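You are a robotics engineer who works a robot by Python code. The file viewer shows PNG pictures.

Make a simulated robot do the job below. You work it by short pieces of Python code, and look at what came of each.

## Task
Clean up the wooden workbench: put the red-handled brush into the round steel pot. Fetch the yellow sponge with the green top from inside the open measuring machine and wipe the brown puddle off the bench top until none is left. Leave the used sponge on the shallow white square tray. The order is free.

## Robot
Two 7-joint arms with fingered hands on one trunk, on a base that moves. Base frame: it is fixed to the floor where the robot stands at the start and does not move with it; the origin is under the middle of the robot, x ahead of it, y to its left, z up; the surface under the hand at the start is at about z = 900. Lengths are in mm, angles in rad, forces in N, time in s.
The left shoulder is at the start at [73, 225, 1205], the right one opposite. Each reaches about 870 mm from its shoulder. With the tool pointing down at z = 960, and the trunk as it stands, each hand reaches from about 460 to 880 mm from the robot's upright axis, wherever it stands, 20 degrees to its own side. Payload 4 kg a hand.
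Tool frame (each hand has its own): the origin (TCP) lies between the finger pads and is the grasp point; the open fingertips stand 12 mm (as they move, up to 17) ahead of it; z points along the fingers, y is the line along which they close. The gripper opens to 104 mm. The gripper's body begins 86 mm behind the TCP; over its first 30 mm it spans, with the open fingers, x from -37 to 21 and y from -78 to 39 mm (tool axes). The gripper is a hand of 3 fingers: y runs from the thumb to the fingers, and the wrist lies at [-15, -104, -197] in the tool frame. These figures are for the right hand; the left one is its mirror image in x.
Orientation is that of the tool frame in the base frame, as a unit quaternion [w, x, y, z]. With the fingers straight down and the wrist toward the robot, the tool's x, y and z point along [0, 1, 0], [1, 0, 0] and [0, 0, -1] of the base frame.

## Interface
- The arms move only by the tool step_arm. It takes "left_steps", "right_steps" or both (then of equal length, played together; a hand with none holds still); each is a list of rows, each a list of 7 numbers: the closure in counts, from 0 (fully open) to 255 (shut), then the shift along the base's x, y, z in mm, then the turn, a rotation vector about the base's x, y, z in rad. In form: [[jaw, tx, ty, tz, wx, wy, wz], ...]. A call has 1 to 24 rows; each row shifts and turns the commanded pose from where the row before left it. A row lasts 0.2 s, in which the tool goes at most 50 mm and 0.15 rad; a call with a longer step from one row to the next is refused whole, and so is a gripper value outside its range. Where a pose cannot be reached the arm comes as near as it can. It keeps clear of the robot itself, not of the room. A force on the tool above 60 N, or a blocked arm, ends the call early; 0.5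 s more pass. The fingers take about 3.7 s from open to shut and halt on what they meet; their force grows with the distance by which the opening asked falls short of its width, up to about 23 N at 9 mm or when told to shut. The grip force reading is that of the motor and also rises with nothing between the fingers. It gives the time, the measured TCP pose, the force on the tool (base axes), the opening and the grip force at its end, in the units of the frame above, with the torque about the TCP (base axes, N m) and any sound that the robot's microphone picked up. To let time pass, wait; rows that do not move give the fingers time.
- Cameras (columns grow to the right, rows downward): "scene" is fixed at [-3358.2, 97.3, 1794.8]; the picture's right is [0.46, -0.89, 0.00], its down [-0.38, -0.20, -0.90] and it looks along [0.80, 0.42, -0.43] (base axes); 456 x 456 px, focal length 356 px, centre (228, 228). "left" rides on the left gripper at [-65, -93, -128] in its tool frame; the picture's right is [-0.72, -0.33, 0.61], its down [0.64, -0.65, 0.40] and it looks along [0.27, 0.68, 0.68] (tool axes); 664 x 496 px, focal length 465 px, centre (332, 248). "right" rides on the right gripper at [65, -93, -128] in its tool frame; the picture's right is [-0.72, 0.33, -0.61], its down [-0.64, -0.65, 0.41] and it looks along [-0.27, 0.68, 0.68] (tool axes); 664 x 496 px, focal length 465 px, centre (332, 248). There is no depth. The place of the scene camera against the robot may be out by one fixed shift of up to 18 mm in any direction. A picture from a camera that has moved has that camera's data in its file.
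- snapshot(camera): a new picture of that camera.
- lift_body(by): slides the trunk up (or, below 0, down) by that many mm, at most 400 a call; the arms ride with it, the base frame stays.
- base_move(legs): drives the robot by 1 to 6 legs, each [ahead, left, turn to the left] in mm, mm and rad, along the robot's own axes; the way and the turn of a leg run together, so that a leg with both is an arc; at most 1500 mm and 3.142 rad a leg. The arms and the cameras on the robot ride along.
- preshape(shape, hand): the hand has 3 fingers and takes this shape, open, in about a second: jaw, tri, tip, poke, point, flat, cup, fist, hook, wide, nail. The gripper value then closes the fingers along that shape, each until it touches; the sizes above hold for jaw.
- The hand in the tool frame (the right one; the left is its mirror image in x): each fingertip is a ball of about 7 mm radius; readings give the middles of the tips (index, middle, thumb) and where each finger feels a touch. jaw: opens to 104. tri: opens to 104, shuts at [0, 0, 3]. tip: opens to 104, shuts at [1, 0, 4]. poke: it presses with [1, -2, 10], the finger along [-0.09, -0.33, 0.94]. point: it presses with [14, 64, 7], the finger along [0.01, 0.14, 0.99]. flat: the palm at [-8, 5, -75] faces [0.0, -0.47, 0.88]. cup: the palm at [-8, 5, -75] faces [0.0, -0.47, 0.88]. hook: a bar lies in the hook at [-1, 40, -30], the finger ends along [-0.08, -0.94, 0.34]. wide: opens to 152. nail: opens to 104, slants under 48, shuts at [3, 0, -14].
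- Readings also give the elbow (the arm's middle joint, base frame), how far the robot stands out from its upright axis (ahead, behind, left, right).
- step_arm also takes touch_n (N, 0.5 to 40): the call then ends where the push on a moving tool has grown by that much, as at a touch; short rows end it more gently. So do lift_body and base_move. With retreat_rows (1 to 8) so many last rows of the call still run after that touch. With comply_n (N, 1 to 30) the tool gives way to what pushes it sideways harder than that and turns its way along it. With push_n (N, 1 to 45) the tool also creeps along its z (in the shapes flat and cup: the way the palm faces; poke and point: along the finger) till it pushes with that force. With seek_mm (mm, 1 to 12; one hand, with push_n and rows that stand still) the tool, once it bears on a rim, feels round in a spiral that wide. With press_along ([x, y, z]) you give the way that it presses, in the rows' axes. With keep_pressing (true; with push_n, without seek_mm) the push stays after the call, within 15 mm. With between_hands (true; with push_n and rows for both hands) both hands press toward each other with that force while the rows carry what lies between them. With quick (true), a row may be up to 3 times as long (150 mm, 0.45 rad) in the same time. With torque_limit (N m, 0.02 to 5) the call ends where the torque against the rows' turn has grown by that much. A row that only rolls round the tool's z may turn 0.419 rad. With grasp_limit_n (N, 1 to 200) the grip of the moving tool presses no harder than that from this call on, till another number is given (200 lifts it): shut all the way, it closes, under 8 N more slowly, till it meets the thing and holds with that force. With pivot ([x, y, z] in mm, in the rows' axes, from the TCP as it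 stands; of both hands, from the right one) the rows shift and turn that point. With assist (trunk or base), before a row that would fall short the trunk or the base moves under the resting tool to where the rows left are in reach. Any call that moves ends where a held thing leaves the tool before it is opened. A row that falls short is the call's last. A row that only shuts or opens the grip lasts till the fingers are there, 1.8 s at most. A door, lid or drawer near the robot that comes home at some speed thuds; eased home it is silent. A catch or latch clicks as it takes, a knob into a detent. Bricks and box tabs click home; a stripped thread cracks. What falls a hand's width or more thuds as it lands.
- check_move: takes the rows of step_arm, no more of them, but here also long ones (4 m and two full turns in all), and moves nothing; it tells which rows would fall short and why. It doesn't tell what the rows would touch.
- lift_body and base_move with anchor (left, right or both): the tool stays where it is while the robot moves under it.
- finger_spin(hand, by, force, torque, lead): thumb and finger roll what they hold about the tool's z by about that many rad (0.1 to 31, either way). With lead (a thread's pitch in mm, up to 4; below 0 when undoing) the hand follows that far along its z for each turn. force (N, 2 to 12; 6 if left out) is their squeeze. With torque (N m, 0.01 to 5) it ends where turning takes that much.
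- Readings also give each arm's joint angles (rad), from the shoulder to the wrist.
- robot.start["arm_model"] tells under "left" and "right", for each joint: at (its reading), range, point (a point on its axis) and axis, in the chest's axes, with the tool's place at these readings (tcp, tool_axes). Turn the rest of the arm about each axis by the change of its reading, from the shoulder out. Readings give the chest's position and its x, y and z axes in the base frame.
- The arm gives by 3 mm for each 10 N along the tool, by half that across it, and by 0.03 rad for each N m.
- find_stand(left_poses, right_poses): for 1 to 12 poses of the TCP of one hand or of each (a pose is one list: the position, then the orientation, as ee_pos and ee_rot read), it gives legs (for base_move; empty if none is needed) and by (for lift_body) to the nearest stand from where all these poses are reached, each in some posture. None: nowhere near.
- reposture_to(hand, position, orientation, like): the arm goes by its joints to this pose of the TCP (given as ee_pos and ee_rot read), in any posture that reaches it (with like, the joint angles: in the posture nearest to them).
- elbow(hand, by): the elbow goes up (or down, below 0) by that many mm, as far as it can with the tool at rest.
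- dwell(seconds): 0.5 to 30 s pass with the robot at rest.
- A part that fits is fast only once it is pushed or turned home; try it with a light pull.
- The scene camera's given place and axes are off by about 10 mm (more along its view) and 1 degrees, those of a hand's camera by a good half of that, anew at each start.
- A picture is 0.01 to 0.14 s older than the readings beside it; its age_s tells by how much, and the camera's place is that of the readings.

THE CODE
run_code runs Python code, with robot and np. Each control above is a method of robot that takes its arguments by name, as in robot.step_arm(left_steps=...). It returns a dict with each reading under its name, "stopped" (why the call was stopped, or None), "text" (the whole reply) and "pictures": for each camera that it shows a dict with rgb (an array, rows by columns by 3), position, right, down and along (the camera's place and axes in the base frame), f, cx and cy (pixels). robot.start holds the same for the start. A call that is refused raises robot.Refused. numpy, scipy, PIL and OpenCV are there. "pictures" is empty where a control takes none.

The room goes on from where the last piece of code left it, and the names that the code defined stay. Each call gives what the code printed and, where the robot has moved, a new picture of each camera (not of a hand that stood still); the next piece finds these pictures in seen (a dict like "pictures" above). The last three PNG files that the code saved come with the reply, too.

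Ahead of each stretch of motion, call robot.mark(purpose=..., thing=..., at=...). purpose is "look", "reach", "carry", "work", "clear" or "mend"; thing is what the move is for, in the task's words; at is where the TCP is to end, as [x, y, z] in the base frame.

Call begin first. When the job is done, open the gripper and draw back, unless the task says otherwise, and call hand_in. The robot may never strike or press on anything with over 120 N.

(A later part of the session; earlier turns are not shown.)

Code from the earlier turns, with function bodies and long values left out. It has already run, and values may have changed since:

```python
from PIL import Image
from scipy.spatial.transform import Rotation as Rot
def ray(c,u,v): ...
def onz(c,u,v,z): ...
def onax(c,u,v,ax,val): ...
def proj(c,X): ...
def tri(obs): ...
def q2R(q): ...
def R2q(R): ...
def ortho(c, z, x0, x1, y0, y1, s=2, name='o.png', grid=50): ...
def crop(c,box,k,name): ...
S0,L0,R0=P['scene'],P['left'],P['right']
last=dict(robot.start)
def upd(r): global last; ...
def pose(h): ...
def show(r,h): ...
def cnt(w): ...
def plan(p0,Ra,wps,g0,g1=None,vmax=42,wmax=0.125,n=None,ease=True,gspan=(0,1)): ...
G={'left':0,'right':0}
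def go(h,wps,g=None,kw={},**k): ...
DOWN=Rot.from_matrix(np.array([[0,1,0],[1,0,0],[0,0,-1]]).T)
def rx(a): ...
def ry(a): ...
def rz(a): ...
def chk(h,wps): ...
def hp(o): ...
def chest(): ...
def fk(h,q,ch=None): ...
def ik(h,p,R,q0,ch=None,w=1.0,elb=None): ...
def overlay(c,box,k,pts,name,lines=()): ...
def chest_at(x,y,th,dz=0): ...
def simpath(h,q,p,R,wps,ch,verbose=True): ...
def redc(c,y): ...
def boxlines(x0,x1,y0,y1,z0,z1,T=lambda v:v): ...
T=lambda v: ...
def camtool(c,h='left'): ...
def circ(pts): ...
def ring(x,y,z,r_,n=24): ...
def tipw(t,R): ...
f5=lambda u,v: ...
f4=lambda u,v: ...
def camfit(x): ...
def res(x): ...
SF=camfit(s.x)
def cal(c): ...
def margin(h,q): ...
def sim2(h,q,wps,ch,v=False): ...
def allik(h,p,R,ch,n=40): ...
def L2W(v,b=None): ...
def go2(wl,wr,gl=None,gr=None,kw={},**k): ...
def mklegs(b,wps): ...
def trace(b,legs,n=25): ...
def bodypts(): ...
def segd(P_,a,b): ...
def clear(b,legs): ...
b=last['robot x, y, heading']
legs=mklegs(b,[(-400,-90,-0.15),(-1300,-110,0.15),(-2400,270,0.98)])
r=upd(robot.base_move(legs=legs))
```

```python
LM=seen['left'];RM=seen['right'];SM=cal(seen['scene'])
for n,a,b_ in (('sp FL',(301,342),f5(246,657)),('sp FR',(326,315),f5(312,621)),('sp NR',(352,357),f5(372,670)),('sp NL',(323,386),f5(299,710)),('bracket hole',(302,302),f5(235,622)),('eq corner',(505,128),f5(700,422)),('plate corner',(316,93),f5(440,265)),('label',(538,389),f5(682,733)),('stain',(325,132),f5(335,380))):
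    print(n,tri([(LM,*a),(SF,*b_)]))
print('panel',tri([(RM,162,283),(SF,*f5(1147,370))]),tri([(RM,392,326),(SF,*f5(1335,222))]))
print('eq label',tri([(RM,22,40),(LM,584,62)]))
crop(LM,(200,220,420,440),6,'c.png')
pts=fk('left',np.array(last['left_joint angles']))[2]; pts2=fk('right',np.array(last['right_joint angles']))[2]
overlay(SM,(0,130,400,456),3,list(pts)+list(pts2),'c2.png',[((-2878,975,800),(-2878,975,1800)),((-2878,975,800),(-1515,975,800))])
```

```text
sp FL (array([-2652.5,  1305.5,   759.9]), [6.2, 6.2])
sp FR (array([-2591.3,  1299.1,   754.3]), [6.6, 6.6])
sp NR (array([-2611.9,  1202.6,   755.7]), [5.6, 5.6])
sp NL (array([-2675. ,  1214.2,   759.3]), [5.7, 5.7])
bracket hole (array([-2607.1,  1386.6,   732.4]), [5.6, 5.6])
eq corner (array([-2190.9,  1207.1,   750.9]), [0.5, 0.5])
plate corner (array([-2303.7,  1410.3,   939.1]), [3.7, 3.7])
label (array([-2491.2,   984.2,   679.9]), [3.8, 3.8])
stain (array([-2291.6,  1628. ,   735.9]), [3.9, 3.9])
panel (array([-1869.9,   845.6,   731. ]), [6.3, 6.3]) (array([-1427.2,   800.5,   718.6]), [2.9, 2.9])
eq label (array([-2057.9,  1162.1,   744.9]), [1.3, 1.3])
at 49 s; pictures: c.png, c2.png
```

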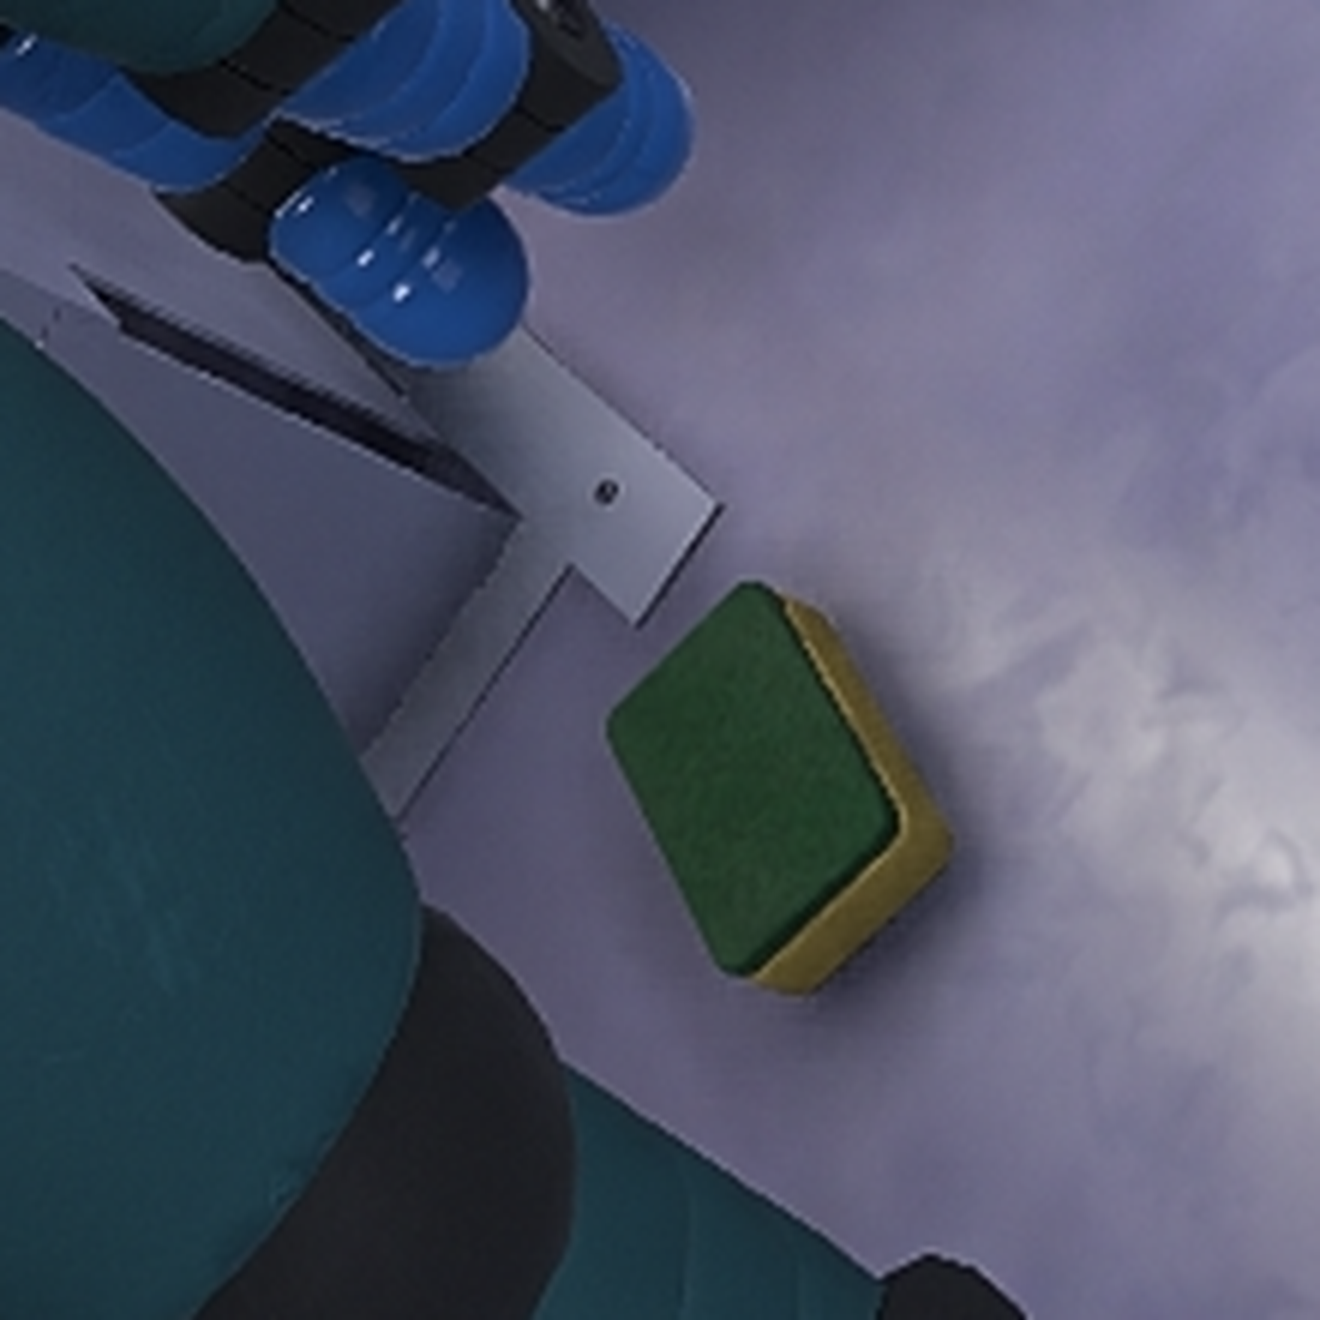

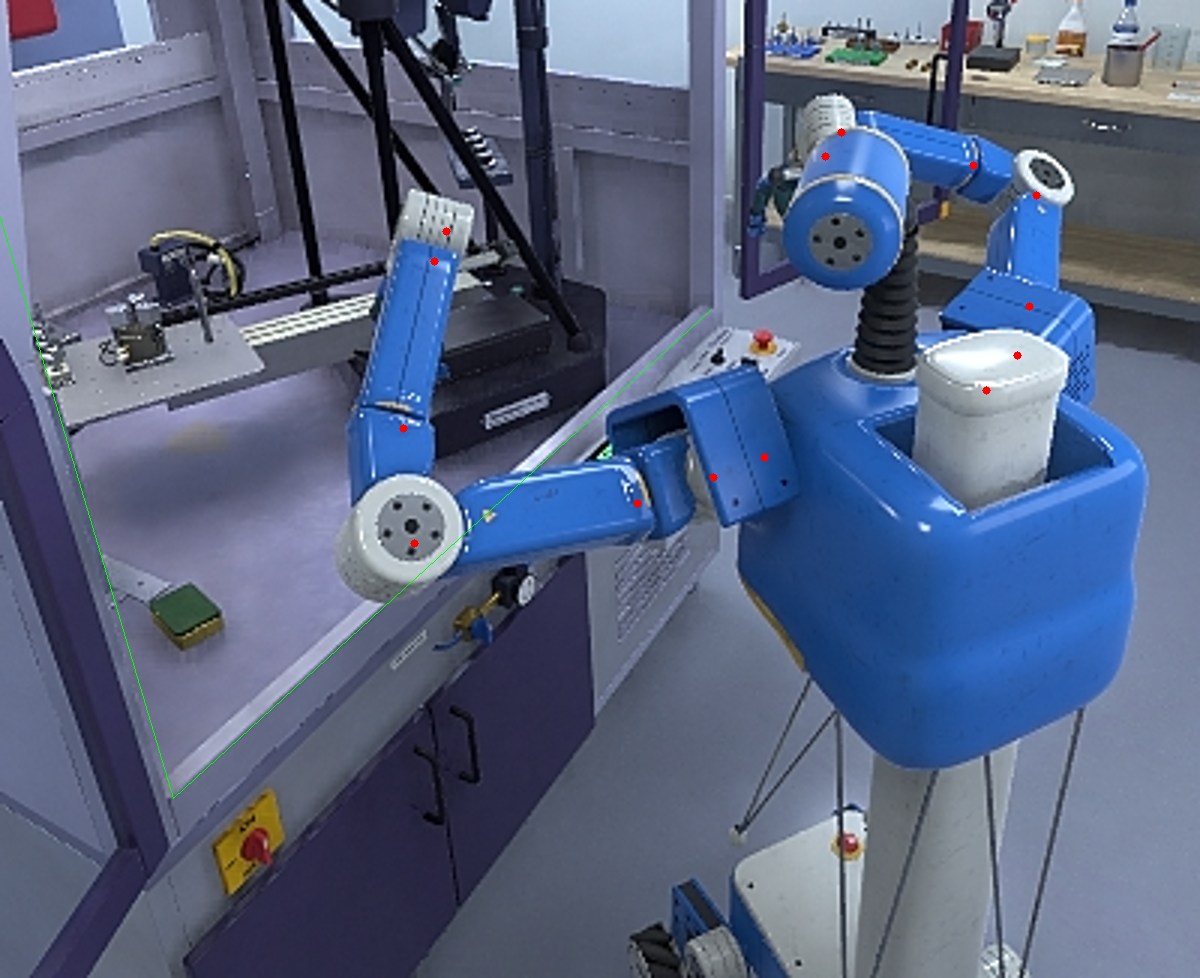

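```python
f6=lambda u,v:(200+u/6,220+v/6)
B0=onz(LM,*f6(520,518),735); B1=onz(LM,*f6(362,752),735); print(B0,B1)
print('top if vertical',onax(LM,*f6(120,325),1,B0[1]),onax(LM,*f6(70,265),0,B0[0]))
for z in (780,800): print('sill',z,onz(LM,410,478,z),onz(LM,660,110,z),onz(LM,425,492,z),onz(LM,662,135,z))
print(onz(SF,*f5(272,948),790),onz(SF,*f5(285,975),790),onz(SF,*f5(800,495),790))
print('valve',tri([(LM,606,329),(SF,*f5(778,683))]),'gauge',tri([(LM,652,258),(SF,*f5(848,590))]))
overlay(LM,(0,0,664,496),2,[], 'c.png',[(B0,B0+[0,0,250]),(B0+[0,0,200],B0+[-300,0,200]),(B0,B0+[-300,0,0]),((-2920,1000,735),(-2920,2000,735)),((-2878,985,790),(-2878,985,1300)),((-2878,1035,735),(-2878,1035,1300))])
ortho(LM,760,-2780,-2480,1130,1430,3,'o1.png',20)
```

```text
[-2630.8  1403.5   735. ] [-2719.   1402.6   735. ]
top if vertical [-2630.2  1403.5   896.8] [-2630.8  1447.    893.4]
sill 780 [-2660.8  1006.3   780. ] [-2137.7  1011.    780. ] [-2658.7   982.8   780. ] [-2168.4   992.5   780. ]
sill 800 [-2654.2   997.2   800. ] [-2150.5  1001.8   800. ] [-2652.2   974.6   800. ] [-2180.   984.   800.]
[-2860.   1016.5   790. ] [-2871.    990.4   790. ] [-2287.5  1003.9   790. ]
valve (array([-2378.4,   969.2,   650.9]), [5.3, 5.3]) gauge (array([-2280.7,   958.8,   690.6]), [3.9, 3.9])
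at 49 s; pictures: c.png, o1.png
```

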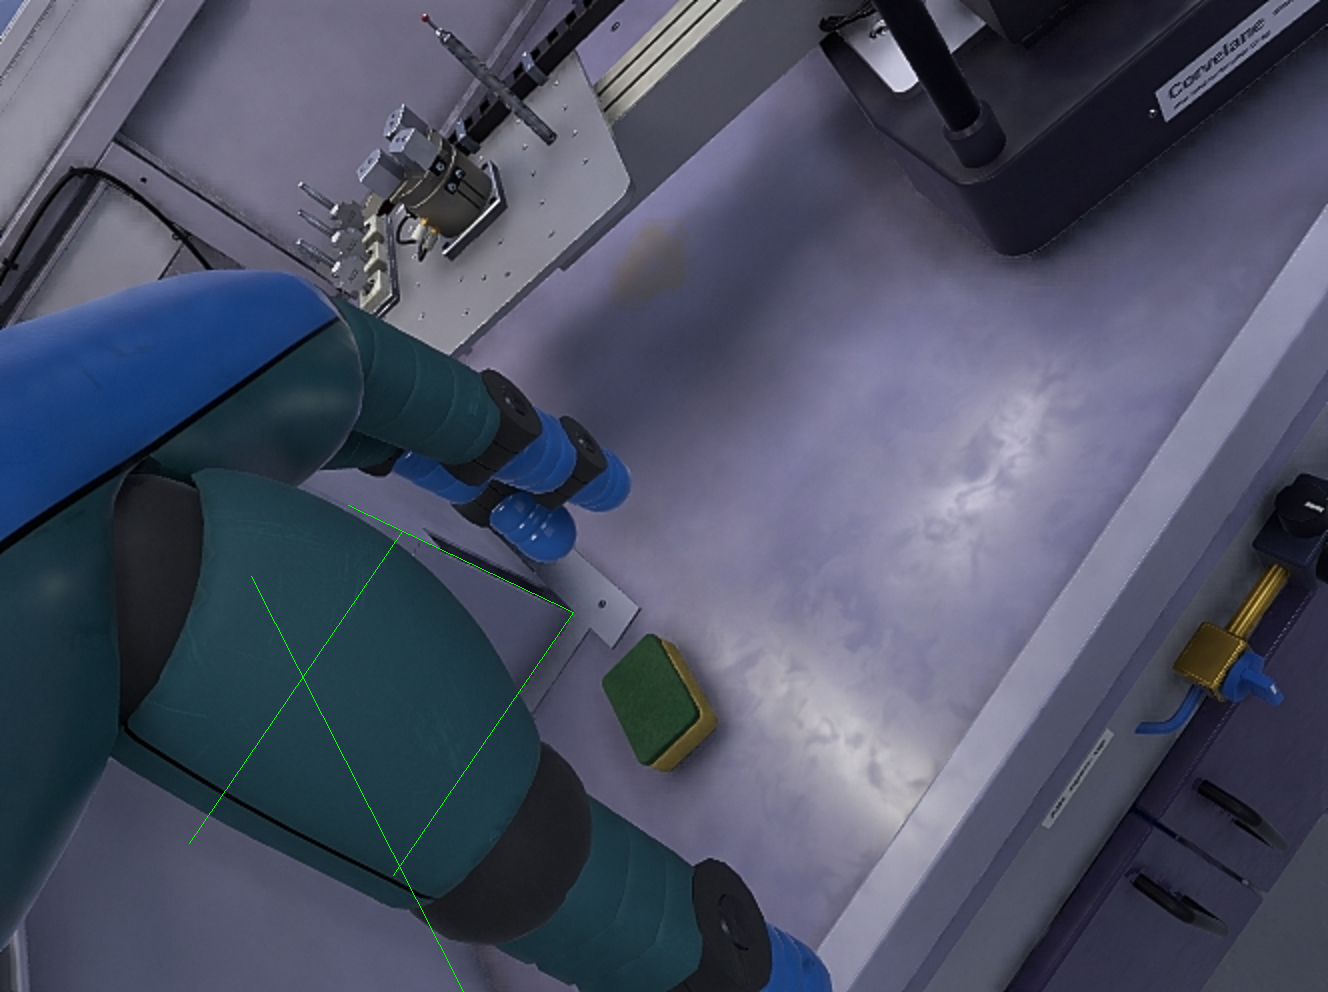

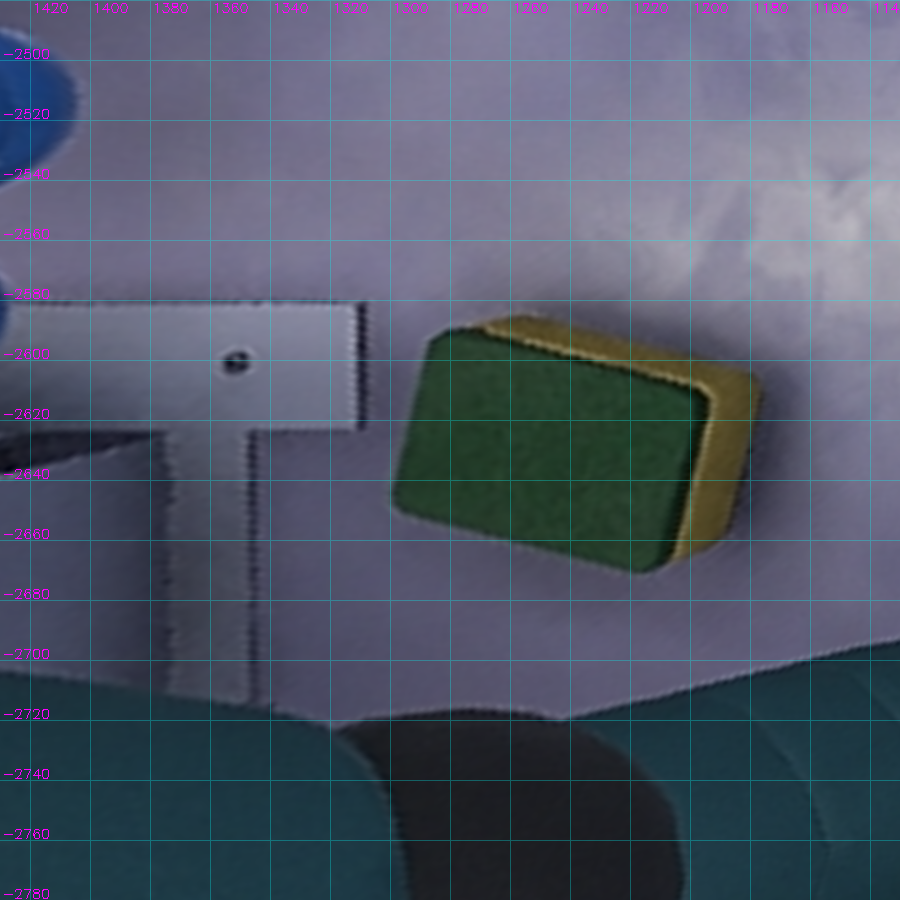

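```python
ql=np.array(last['left_joint angles'])
RS=rz(-15)*DOWN
for st in ((-2400,545,50),(-2410,560,38),(-2420,580,28)):
    c2=chest_at(st[0],st[1],np.radians(st[2]),-60); print('at',st,fk('left',ql,c2)[0],fk('left',ql,c2)[2][3],'wheel',L2W([305,235,0],[st[0],st[1],np.radians(st[2])]))
    q,w,mm,mj,pts=sim2('left',ql,[([-2622,1238,890],RS),([-2629,1248,748],RS)],c2,v=(st[2]==38)); print('      ',np.round(q,2).tolist(),w,mm,mj,pts[3])
```

```text
at (-2400, 545, 50) [-2500.5  1108.3  1194.5] [-2793.8   915.6  1198.7] wheel [-2384.    929.7     0. ]
       [0.13, 1.12, 0.05, 0.8, 1.75, -1.57, -1.86] 0.0 0.34 0.23 [-2707.1   976.1  1013.4]
at (-2410, 560, 38) [-2391.2  1131.9  1194.5] [-2718.1  1004.3  1198.7] wheel [-2314.3   933.      0. ]
    [-2408.4  1139.2  1183.8] [-0.65, 1.54, 1.38, 2.08, 1.65, -1.67, 0.56] 0.0 [-2728.8   997.1  1180.8]
    [-2437.8  1151.6  1163.9] [-0.65, 1.43, 1.37, 2.06, 1.66, -1.65, 0.36] 0.0 [-2743.6   983.7  1151.6]
    [-2472.2  1166.2  1137.5] [-0.64, 1.32, 1.34, 2.01, 1.68, -1.64, 0.11] 0.0 [-2755.2   967.6  1121. ]
    [-2503.7  1179.7  1109.5] [-0.64, 1.23, 1.3, 1.94, 1.71, -1.64, -0.14] 0.0 [-2761.2   954.4  1097. ]
    [-2532.1  1192.   1080. ] [-0.63, 1.17, 1.26, 1.86, 1.74, -1.66, -0.37] 0.0 [-2763.3   945.1  1079. ]
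    [-2557.2  1203.1  1049.2] [-0.61, 1.13, 1.21, 1.76, 1.76, -1.68, -0.6] 0.0 [-2762.9   940.1  1066. ]
    [-2578.6  1213.   1017.2] [-0.6, 1.11, 1.15, 1.65, 1.77, -1.71, -0.82] 0.0 [-2760.5   939.1  1056.8]
    [-2596.1  1221.5   984.2] [-0.57, 1.1, 1.08, 1.55, 1.77, -1.74, -1.02] 0.0 [-2756.4   941.7  1050.1]
    [-2609.4  1228.8   950.3] [-0.54, 1.1, 1.0, 1.44, 1.77, -1.77, -1.22] 0.0 [-2750.4   947.4  1044.7]
    [-2618.4  1234.7   915.6] [-0.49, 1.11, 0.91, 1.33, 1.75, -1.8, -1.41] 0.0 [-2742.4   955.6  1039.6]
    [-2622.9  1239.1   880. ] [-0.44, 1.1, 0.82, 1.24, 1.73, -1.8, -1.57] 0.0 [-2733.5   962.8  1032.1]
    [-2625.8  1242.9   841.8] [-0.4, 1.07, 0.76, 1.17, 1.69, -1.76, -1.64] 0.0 [-2726.3   963.7  1019.4]
    [-2627.9  1245.9   801. ] [-0.35, 1.04, 0.69, 1.09, 1.65, -1.72, -1.72] 0.0 [-2716.3   966.3  1006.2]
    [-2628.8  1247.5   767.2] [-0.31, 1.02, 0.63, 1.01, 1.61, -1.68, -1.8] 0.0 [-2706.1   969.8   995.6]
    [-2629.  1248.   748.] [-0.28, 1.0, 0.61, 0.96, 1.59, -1.66, -1.84] 0.0 [-2699.4   972.4   989.7]
       [-0.28, 1.0, 0.61, 0.96, 1.59, -1.66, -1.84] 0.0 0.21 0.25 [-2699.4   972.4   989.7]
at (-2420, 580, 28) [-2302.1  1139.9  1194.5] [-2646.3  1071.1  1198.7] wheel [-2261.    930.7     0. ]
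       [-0.48, 0.82, 0.98, 1.06, 1.46, -1.76, -1.85] 0.0 0.06 0.21 [-2680.7   972.2   968.1]
at 49 s; pictures: none, as the robot has not moved
```

```python
b=last['robot x, y, heading']; legs=mklegs(b,[(-2390,552,0.78)]); clear(b,legs)
r=upd(robot.base_move(legs=legs)); show(r,'left')
r_=chk('left',[([-2622,1236,880],RS),([-2629,1248,745],RS)])
```

```text
doorR 451 doorL 120 jambL 56 ymin 85 end [-2390.    552.      0.8]
t 51.3 stopped None
   ee_pos [-2436.5, 1122.4, 1190.0]
   ee_rot [0.002, 0.257, 0.966, -0.002]
   wrist_force [0.4, 0.4, -0.7]
   wrist_torque [0.01, -0.01, -0.01]
   gripper_width 96.0
   finger_force 0.1
   fingertips [[-6.1, 53.9, 4.1], [10.7, 55.0, 3.7], [-0.2, -54.0, 2.6]]
   joint angles [-0.648, 1.611, 1.389, 2.08, 1.641, -1.681, 0.667]
   elbow [-2745.8, 957.2, 1198.0]
   robot x, y, heading [-2391.4, 548.4, 0.778]
   stands out [567.0, 332.0, 613.0, 503.0]
   chest position [-2390.3, 552.3, 1142.9]
every row is in reach
left fingertips at the last pose, as now bent (base frame): [[-2578.0, 1227.0, 741.0], [-2573.0, 1244.0, 741.0], [-2682.0, 1262.0, 742.0]]
at 51 s; pictures: scene, right, left
```

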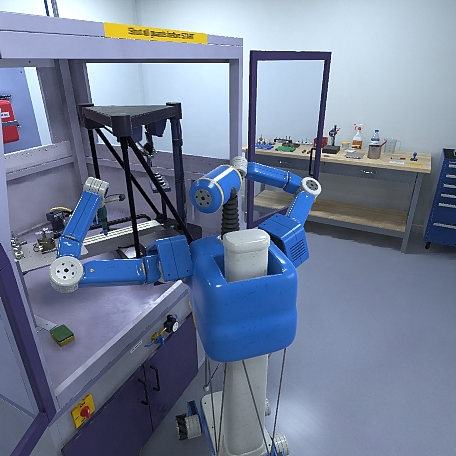

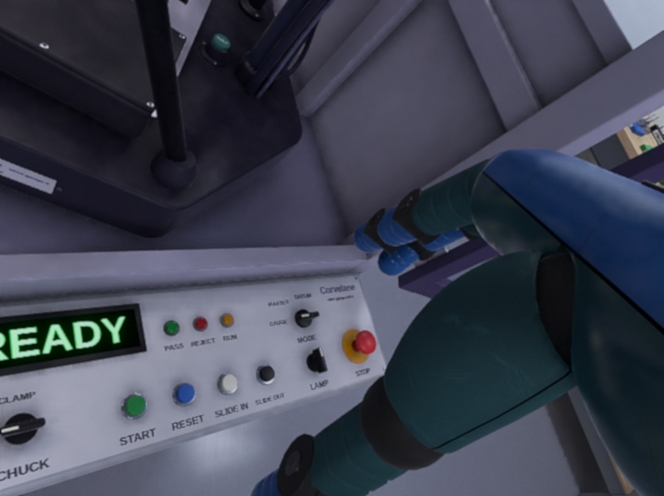

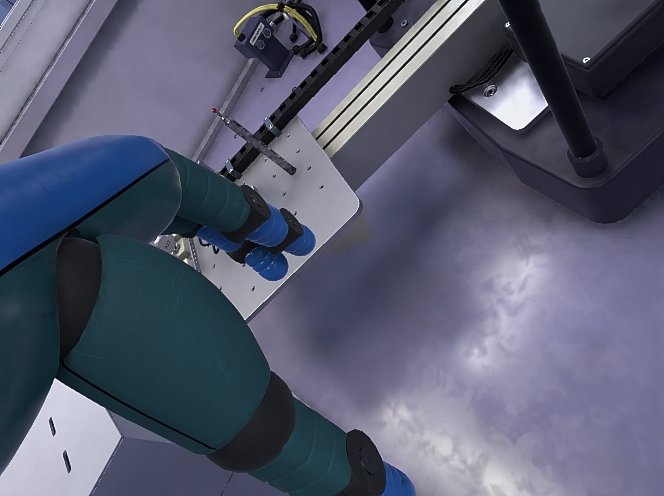

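```python
LM2=seen['left']
print(onax(LM2,122,437,1,1400),onax(LM2,102,495,1,1400),onax(LM2,165,442,1,1400),onz(LM2,228,480,735))
print(tri([(LM,316,93),(LM2,363,205)]),tri([(LM,505,128),(LM2,608,224)]),tri([(LM,212,9),(LM2,215,110)]))
for y in (1400,1370,1340): X=onax(LM2,122,437,1,y); print(X,proj(LM,X))
```

```text
[-2622.1  1400.   1073.7] [-2678.4  1400.   1062.2] [-2621.  1400.  1028.] [-2763.4  1588.4   735. ]
(array([-2306.4,  1395.1,   943.9]), [1.3, 1.3]) (array([-2188.6,  1207.1,   750.2]), [1.7, 1.7]) (array([-2288.6,  1539.6,  1093.2]), [1.8, 1.8])
[-2622.1  1400.   1073.7] [124.4 222.7]
[-2607.   1370.   1092.6] [122.9 214.8]
[-2592.   1340.   1111.4] [121.2 206. ]
at 51 s; pictures: none, as the robot has not moved
```

```python
wps=[([-2540,1205,1020],rz(18)*DOWN),([-2622,1240,850],RS)]
ch=chest();q=np.array(last['left_joint angles']);p,R,_=fk('left',q,ch); ex=[]
for r_ in plan(p,R,wps,0):
    p=p+r_[1:4];R=Rot.from_rotvec(r_[4:])*R;q,e,pts=ik('left',p,R,q,ch=ch,w=3);ex.append(pts[3][0])
print(min(ex))
assert min(ex)>-2775
r=go('left',wps,0,vmax=35,wmax=0.1); show(r,'left')
```

```text
-2775.5501341255167
Traceback (most recent call last):
  File "code42", line 7, in <module>
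    assert min(ex)>-2775
           ^^^^^^^^^^^^^
AssertionError
at 51 s; pictures: none, as the robot has not moved
```

```python
wps=[([-2505,1225,1020],rz(25)*DOWN),([-2620,1242,850],RS)]
q=np.array(last['left_joint angles']);p,R,_=fk('left',q,ch); ex=[]
for r_ in plan(p,R,wps,0):
    p=p+r_[1:4];R=Rot.from_rotvec(r_[4:])*R;q,e,pts=ik('left',p,R,q,ch=ch,w=3);ex.append((pts[3][0],margin('left',q)))
print(np.min(ex,0).tolist())
if np.min(ex,0)[0]>-2760:
    r=go('left',wps,0,vmax=35,wmax=0.1); show(r,'left')
```

```text
[-2768.0323648528065, 0.3636790760140953]
at 51 s; pictures: none, as the robot has not moved
```

```python
r=go('left',wps,0,vmax=35,wmax=0.1); show(r,'left')
LS=robot.snapshot(camera='left')['pictures']['left']
a=ortho(LM,760,-2730,-2530,1140,1400,3,None,20);b_=ortho(LS,760,-2730,-2530,1140,1400,3,None,20)
Image.fromarray(np.vstack([a,b_])).save('o1.png')
```

```text
t 54.6 stopped None
   ee_pos [-2618.4, 1241.1, 849.0]
   ee_rot [0.004, 0.793, 0.609, 0.002]
   wrist_force [0.6, -0.4, 0.0]
   wrist_torque [-0.01, 0.05, 0.01]
   gripper_width 102.4
   finger_force 0.0
   fingertips [[-5.6, 57.6, 2.4], [11.5, 58.7, 3.8], [-0.6, -58.4, 1.2]]
   joint angles [-0.305, 1.288, 0.4, 1.105, 1.946, -1.616, -1.679]
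   elbow [-2736.2, 959.8, 1065.7]
   robot x, y, heading [-2391.3, 548.1, 0.778]
   stands out [567.0, 332.0, 817.0, 504.0]
   chest position [-2390.9, 552.5, 1143.6]
at 55 s; pictures: scene, left, o1.png
```

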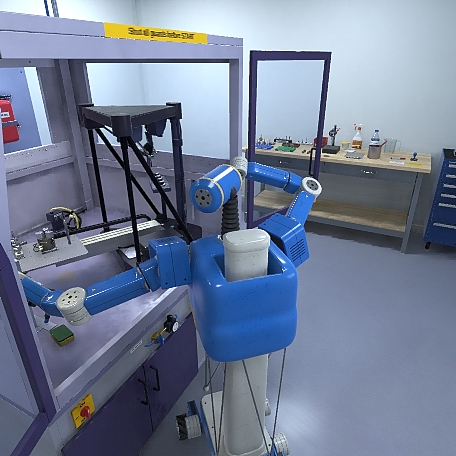

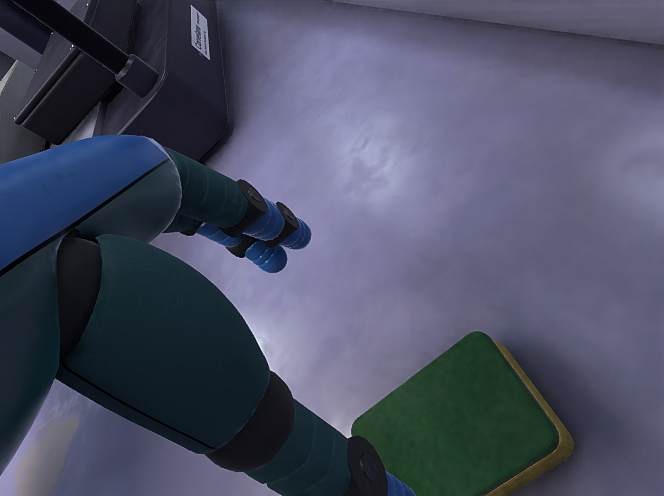

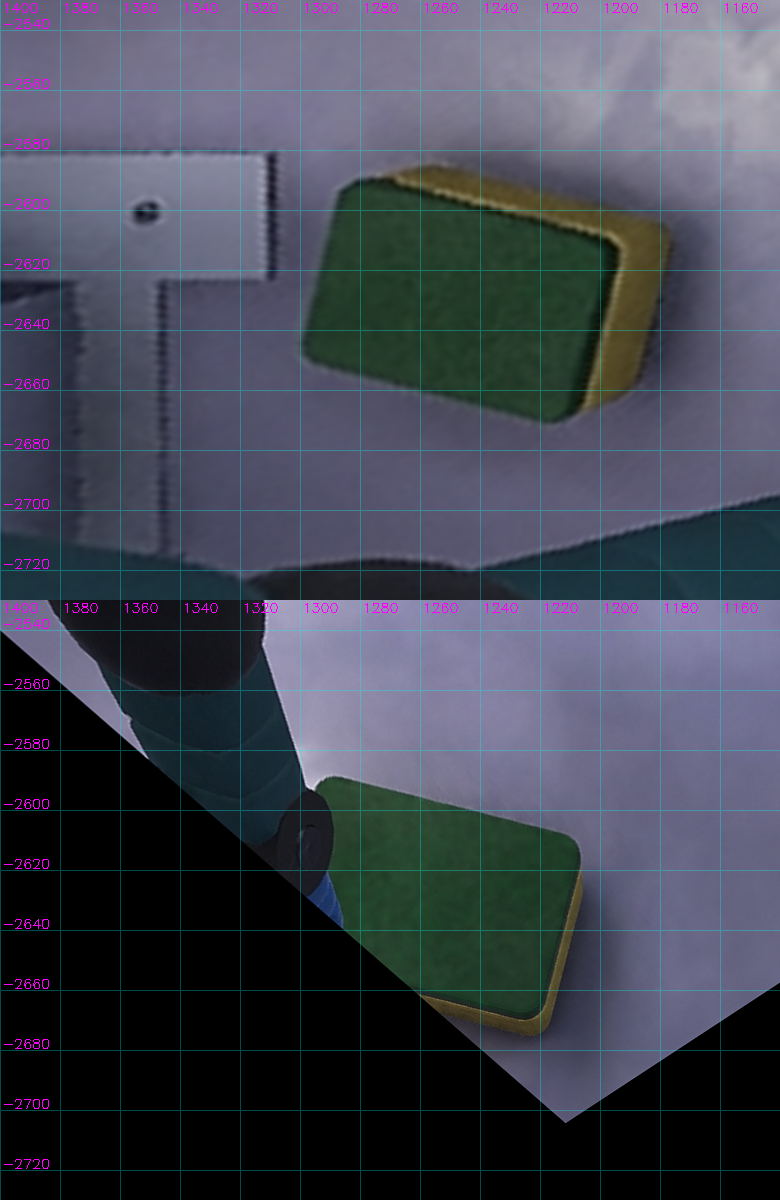

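```python
robot.mark(purpose="reach",thing="yellow sponge with the green top",at=[-2627,1254,746])
RS=rz(-14.5)*DOWN
r=go('left',[([-2626,1253,790],RS),([-2627,1254,747],RS)],cnt(92),vmax=22); show(r,'left')
LS2=robot.snapshot(camera='left')['pictures']['left']
a=ortho(LS,755,-2730,-2530,1140,1400,3,None,20);b_=ortho(LS2,755,-2730,-2530,1140,1400,3,None,20)
Image.fromarray(np.vstack([a,b_])).save('o1.png')
```

```text
t 57.0 stopped None
   ee_pos [-2628.8, 1253.2, 747.6]
   ee_rot [-0.003, 0.791, 0.612, -0.002]
   wrist_force [0.9, 0.2, 0.3]
   wrist_torque [-0.01, 0.01, 0.01]
   gripper_width 91.3
   finger_force 0.0
   fingertips [[-6.2, 53.1, 4.7], [10.7, 53.5, 3.8], [-0.3, -54.1, 3.3]]
   joint angles [-0.07, 1.159, 0.199, 0.812, 1.799, -1.566, -1.892]
   elbow [-2694.9, 983.4, 1021.0]
   robot x, y, heading [-2391.3, 548.1, 0.778]
   stands out [567.0, 332.0, 829.0, 504.0]
   chest position [-2390.8, 552.4, 1143.6]
at 57 s; pictures: scene, left, o1.png
```

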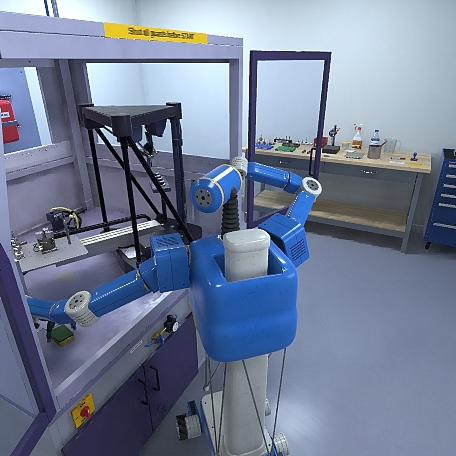

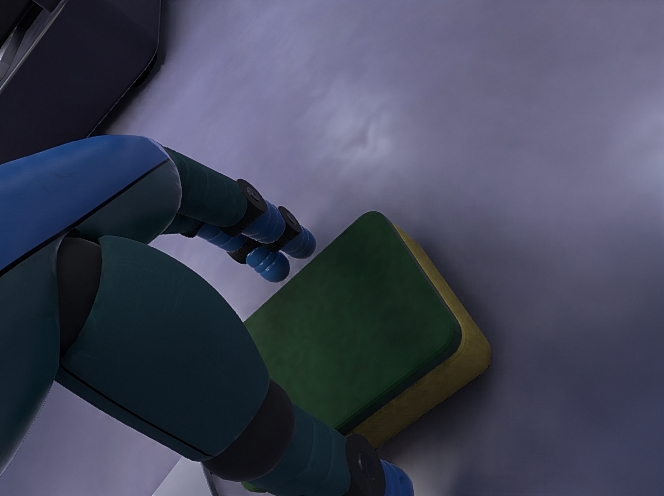

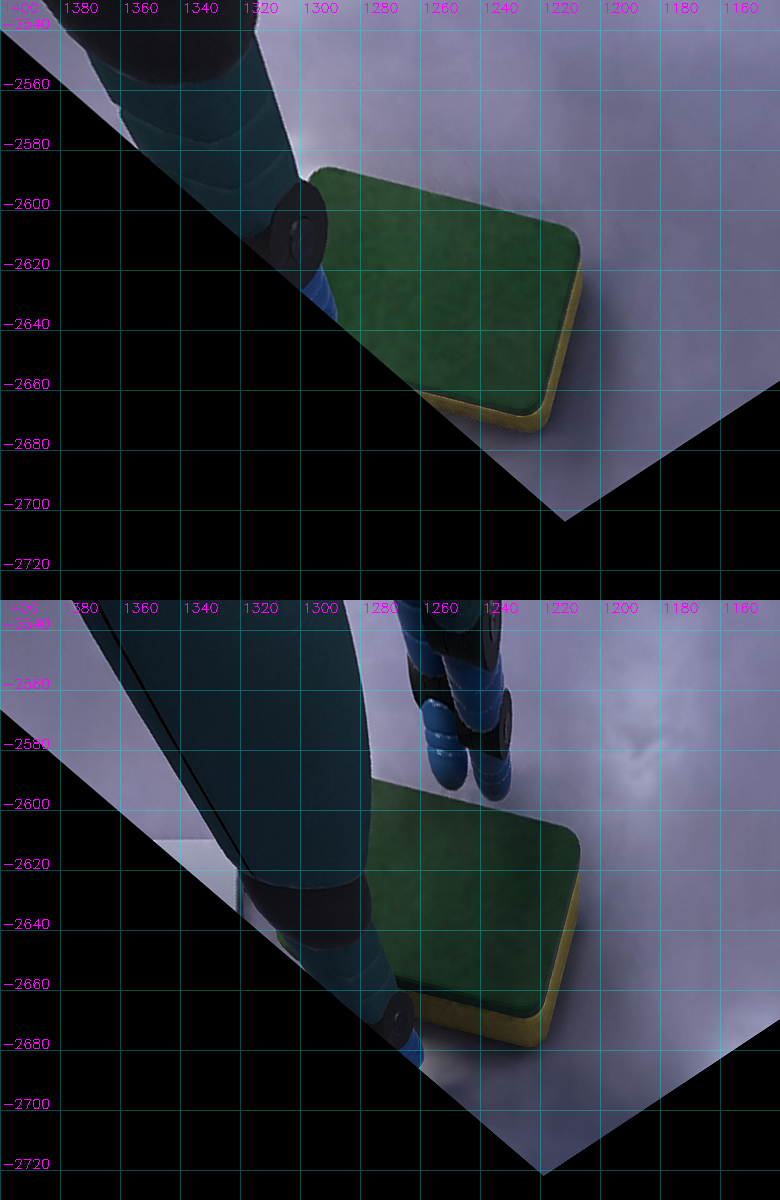

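```python
r=upd(robot.step_arm(left_steps=[[cnt(80),1.5,0,-2,0,0,0],[255,0,0,0,0,0,0],[255,0,0,0,0,0,0]],grasp_limit_n=14)); G['left']=255; show(r,'left')
```

```text
t 61.8 stopped None
   ee_pos [-2626.4, 1253.5, 747.0]
   ee_rot [-0.004, 0.791, 0.612, -0.002]
   wrist_force [-0.5, 0.0, 2.6]
   wrist_torque [0.03, 0.02, -0.03]
   gripper_width 13.3
   finger_force 14.1
   fingertips [[-7.2, 0.4, 3.5], [10.3, 4.3, 4.6], [0.0, -32.5, 2.8]]
   joint angles [-0.068, 1.157, 0.197, 0.812, 1.798, -1.562, -1.89]
   elbow [-2694.9, 983.4, 1021.0]
   robot x, y, heading [-2391.3, 548.1, 0.778]
   stands out [567.0, 332.0, 827.0, 505.0]
   chest position [-2388.7, 551.9, 1141.9]
at 62 s; pictures: scene, left
```

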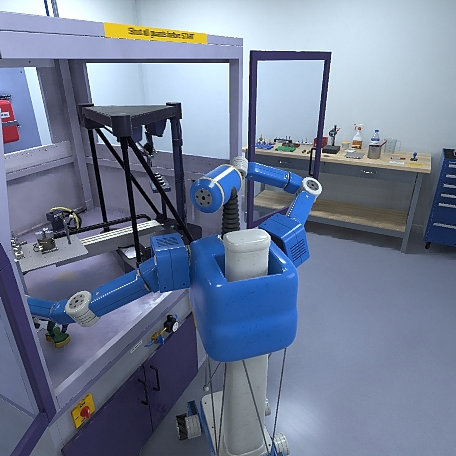

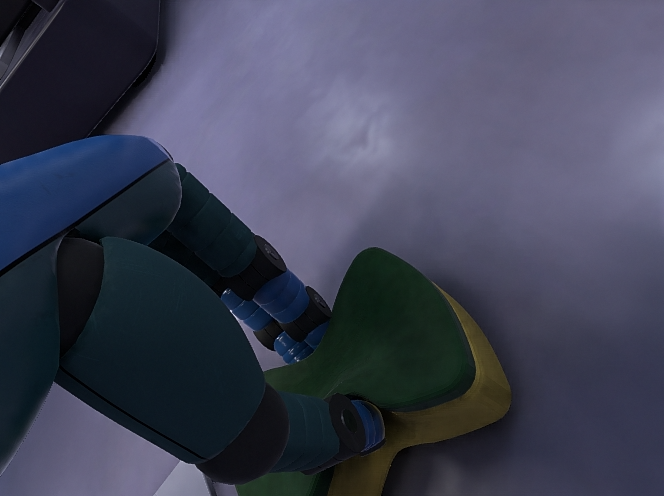

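```python
g=cnt(38)
r=upd(robot.step_arm(left_steps=[[g,0,0,0,0,0,0]]*2)); G['left']=g; show(r,'left')
```

```text
t 63.8 stopped None
   ee_pos [-2626.8, 1253.8, 747.1]
   ee_rot [-0.003, 0.791, 0.612, -0.002]
   wrist_force [0.0, 0.1, 1.1]
   wrist_torque [0.02, -0.02, -0.05]
   gripper_width 38.5
   finger_force 9.8
   fingertips [[-7.0, 27.2, 2.9], [10.5, 29.2, 2.8], [-0.2, -18.5, 3.1]]
   joint angles [-0.066, 1.157, 0.197, 0.81, 1.798, -1.562, -1.892]
   elbow [-2697.4, 981.1, 1018.2]
   robot x, y, heading [-2391.3, 548.1, 0.778]
   stands out [567.0, 332.0, 828.0, 504.0]
   chest position [-2388.9, 552.4, 1141.8]
at 64 s; pictures: scene, left
```

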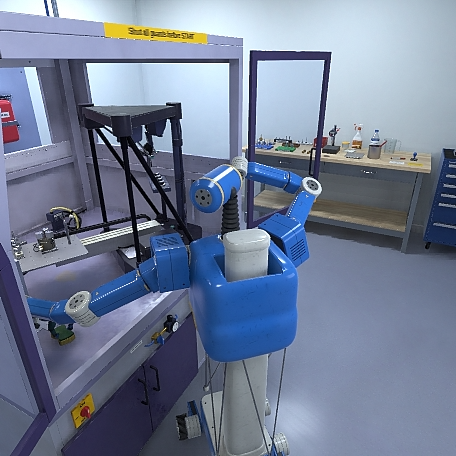

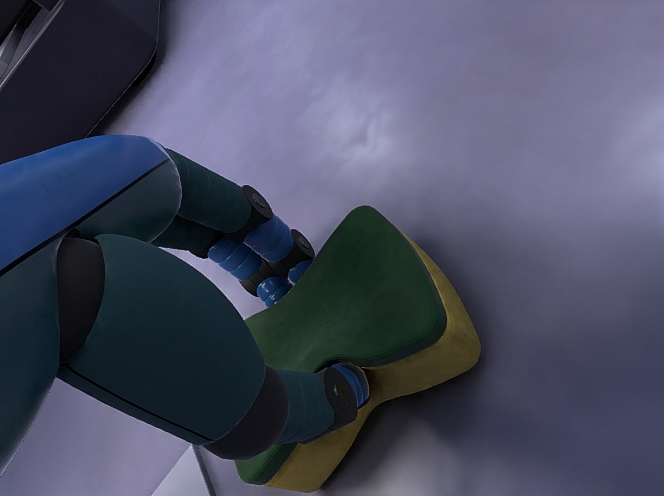

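```python
ims=[robot.snapshot(camera='scene')['pictures']['scene'] for _ in range(6)]
S3=dict(SF); S3['rgb']=np.mean([i['rgb'] for i in ims],0).astype(np.uint8)
crop(S3,(305,118,385,178),16,'c.png')
f9=lambda u,v:(310+u/9,90+v/9)
for n,uv in dict(pudL=f9(123,593),pudR=f9(180,598),pudC=f9(150,595),granFL=f9(108,565),granFR=f9(238,574),granBR=f9(268,547),scaleFL=f9(318,607),scaleFR=f9(465,617)).items(): print(n,onz(SF,*uv,900))
print('granite in L0',[onz(L0,203,492,z) for z in (900,950)],'rod',[onz(L0,76,460,z) for z in(1050,1100,1150)])
ch=chest();ql=np.array(last['left_joint angles']);hd=np.degrees(last['robot x, y, heading'][2])
for loc,yaw in (([500,380,1060],0),([470,430,1060],0),([520,330,1060],-10)):
    qa,w,mm,mj,pts=sim2('left',ql,[([-2620,1245,830],RS),(L2W(loc),rz(hd+yaw)*DOWN)],ch); print(loc,L2W(loc),np.round(qa,2).tolist(),w,mm,pts[3])
    for st in ((-130,340,-10),(-110,400,-5)):
        c2=chest_at(st[0],st[1],np.radians(st[2]),-60)
        q,w,mm,mj,pts=sim2('left',qa,[([280,830,1020],DOWN),([290,845,920],DOWN),([290,920,920],DOWN),([290,770,920],DOWN)],c2); print('    wipe',st,np.round(q,2).tolist(),w,mm,pts[3])
        q,w,mm,mj,pts=sim2('left',q,[([320,740,1000],DOWN),([620,675,1000],rz(-14)*DOWN),([625,675,925],rz(-14)*DOWN)],c2); print('    tray',np.round(q,2).tolist(),w,mm,pts[3])
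```

```text
pudL [322.3 873.3 900. ]
pudR [326.7 809.8 900. ]
pudC [326.1 843.5 900. ]
granFL [450.1 921.4 900. ]
granFR [470.2 774.6 900. ]
granBR [623.6 770.6 900. ]
scaleFL [351.3 661.8 900. ]
scaleFR [375.  507.6 900. ]
granite in L0 [array([634.3, 970.4, 900. ]), array([604.3, 914.6, 950. ])] rod [array([ 722.5, 1065.9, 1050. ]), array([ 668.6,  974.7, 1100. ]), array([ 614.7,  883.6, 1150. ])]
[500, 380, 1060] [-2301.8  1169.7  1060. ] [-0.56, 1.92, 0.7, 2.02, 1.59, -0.98, 0.61] 0.0 0.39 [-2686.2   990.3  1257.2]
    wipe (-130, 340, -10) [-0.72, 1.0, 0.8, 2.27, 1.15, -1.22, 0.27] 0.0 0.24 [-121.   838.2 1036.6]
    tray [0.74, 1.07, -0.37, 1.2, 1.15, -1.15, -0.01] 0.1 0.22 [ 214.6  761.6 1064.4]
    wipe (-110, 400, -5) [-0.65, 1.18, 0.61, 2.44, 1.05, -1.19, 0.57] 0.0 0.07 [-101.4  920.4 1065.8]
    tray [-1.14, 2.56, 0.73, 1.48, 2.02, -0.31, 0.28] 65.0 0.01 [ 185.9  800.6 1293.5]
[470, 430, 1060] [-2358.3  1184.3  1060. ] [-0.56, 1.7, 0.78, 2.01, 1.56, -1.12, 0.43] 0.0 0.4 [-2724.8   976.4  1203.3]
    wipe (-130, 340, -10) [-0.72, 1.0, 0.8, 2.27, 1.15, -1.23, 0.27] 0.0 0.24 [-120.9  838.  1036.1]
    tray [0.74, 1.07, -0.37, 1.2, 1.15, -1.15, -0.01] 0.1 0.22 [ 214.7  761.4 1064.2]
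    wipe (-110, 400, -5) [-0.65, 1.18, 0.61, 2.44, 1.05, -1.2, 0.57] 0.0 0.07 [-101.4  920.2 1065.2]
    tray [-1.14, 2.56, 0.73, 1.48, 2.02, -0.31, 0.28] 65.0 0.01 [ 185.9  800.6 1293.5]
[520, 330, 1060] [-2252.5  1148.1  1060. ] [-0.56, 2.1, 0.64, 1.98, 1.75, -0.8, 0.48] 0.0 0.4 [-2647.3   994.1  1298.1]
    wipe (-130, 340, -10) [-0.72, 1.0, 0.8, 2.27, 1.15, -1.22, 0.27] 0.0 0.24 [-121.   838.2 1036.7]
    tray [0.74, 1.07, -0.37, 1.2, 1.15, -1.15, -0.01] 0.1 0.22 [ 214.6  761.6 1064.4]
    wipe (-110, 400, -5) [-0.65, 1.18, 0.61, 2.44, 1.05, -1.2, 0.57] 0.0 0.07 [-101.4  920.2 1065.3]
    tray [-1.14, 2.56, 0.73, 1.48, 2.02, -0.31, 0.28] 65.0 0.01 [ 185.9  800.6 1293.5]
at 64 s; pictures: c.png
```

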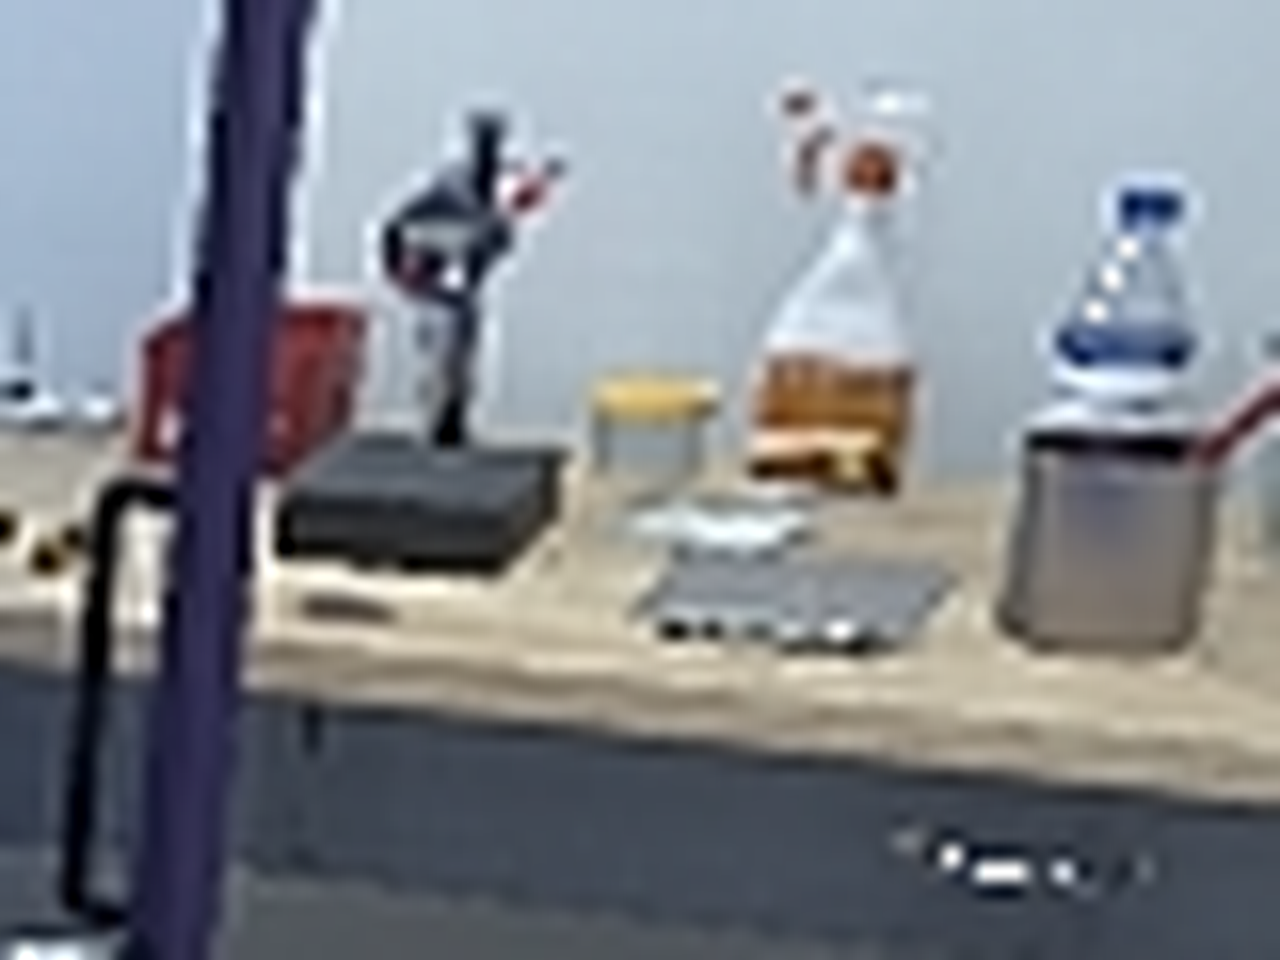

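```python
wps=[([-2618,1250,815],RS),(L2W([385,495,1020]),rz(hd+10)*DOWN)]
q=np.array(last['left_joint angles']);p,R,_=fk('left',q,ch); ex=[]
for r_ in plan(p,R,wps,0):
    p=p+r_[1:4];R=Rot.from_rotvec(r_[4:])*R;q,e,pts=ik('left',p,R,q,ch=ch,w=3);ex.append((pts[3][0],np.hypot(pts[3][0]+2871,pts[3][1]-987),margin('left',q)))
print(np.min(ex,0).tolist(),np.round(q,2).tolist(),wps[1][0])
c=chk('left',wps)
if np.min(ex,0)[1]>105 and 'every row' in c['text']:
    robot.mark(purpose="carry",thing="yellow sponge with the green top",at=[325,843,922])
    r=go('left',wps,vmax=30,wmax=0.1); show(r,'left')
```

```text
[-2785.3639397359407, 118.11124359707577, 0.3555600597071824] [-0.72, 1.33, 0.98, 2.16, 1.38, -1.28, 0.4] [-2464.5  1170.9  1020. ]
every row is in reach
left fingertips at the last pose, as now bent (base frame): [[-2444.0, 1190.0, 1016.0], [-2457.0, 1201.0, 1016.0], [-2475.0, 1156.0, 1017.0]]
t 67.3 stopped None
   ee_pos [-2465.7, 1172.8, 1018.2]
   ee_rot [0.001, 0.305, 0.952, 0.001]
   wrist_force [-0.3, 0.5, 0.4]
   wrist_torque [-0.01, -0.01, 0.01]
   gripper_width 37.9
   finger_force 3.9
   fingertips [[-6.2, 28.9, 3.6], [10.5, 30.4, 3.9], [-0.1, -23.7, 2.9]]
   joint angles [-0.822, 1.356, 1.035, 2.157, 1.412, -1.218, 0.41]
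   elbow [-2786.6, 902.3, 1136.2]
   robot x, y, heading [-2391.3, 548.1, 0.778]
   stands out [567.0, 332.0, 592.0, 504.0]
   chest position [-2389.3, 551.6, 1142.0]
at 67 s; pictures: scene, left
```

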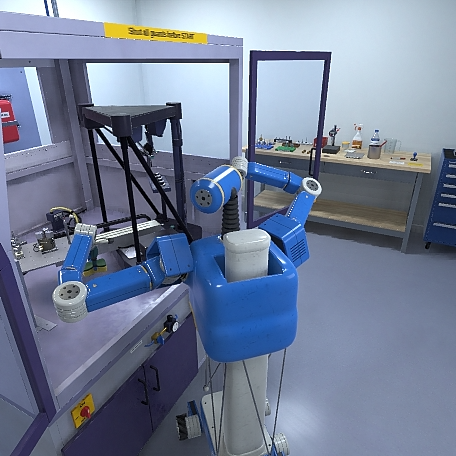

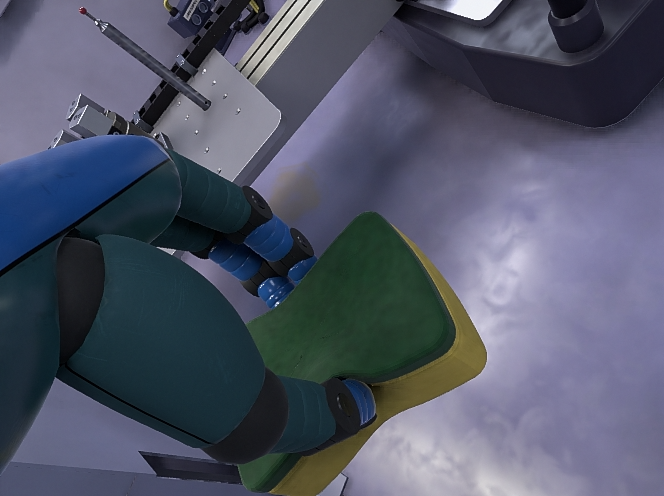

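```python
LC=seen['left']
b=last['robot x, y, heading']
legs=mklegs(b,[(-2290,230,0.6),(-1350,-110,0.05),(-580,-100,-0.12),(-330,370,-0.17)]); print(np.round(legs,2).tolist()); clear(b,legs)
B=bodypts(); W=np.vstack([L2W(B,list(s))[:,:2] for s in trace(b,legs)])
print('eq post',segd(W,(-2180,1230),(-2179,1231))-75-25,'right post',segd(W,(-1510,985),(-1440,985))-75)
```

```text
[[-124.21, -310.35, -0.18], [792.17, -630.27, -0.55], [770.11, 36.98, -0.17], [179.48, 501.24, -0.05]]
doorR 148 doorL 93 jambL 40 ymin -644 end [-330.   370.    -0.2]
eq post 164.05704099874765 right post 204.8076647015618
at 67 s; pictures: none, as the robot has not moved
```

```python
r=upd(robot.base_move(legs=legs)); show(r,'left')
LB=robot.snapshot(camera='left')['pictures']['left']
ortho(LB,900,130,800,450,1150,1.6,'o1.png',50)
```

```text
t 81.4 stopped None
   ee_pos [142.6, 774.0, 1019.2]
   ee_rot [0.002, 0.712, 0.703, -0.001]
   wrist_force [0.8, 0.8, -1.0]
   wrist_torque [-0.01, 0.0, 0.01]
   gripper_width 39.4
   finger_force 3.6
   fingertips [[-6.0, 29.3, 3.4], [10.5, 30.4, 3.9], [0.5, -25.5, 3.0]]
   joint angles [-0.822, 1.358, 1.033, 2.155, 1.414, -1.216, 0.407]
   elbow [-260.8, 880.4, 1137.5]
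   robot x, y, heading [-327.2, 356.2, -0.186]
   stands out [567.0, 341.0, 592.0, 503.0]
   chest position [-322.6, 355.9, 1142.1]
at 81 s; pictures: scene, right, left, o1.png
```

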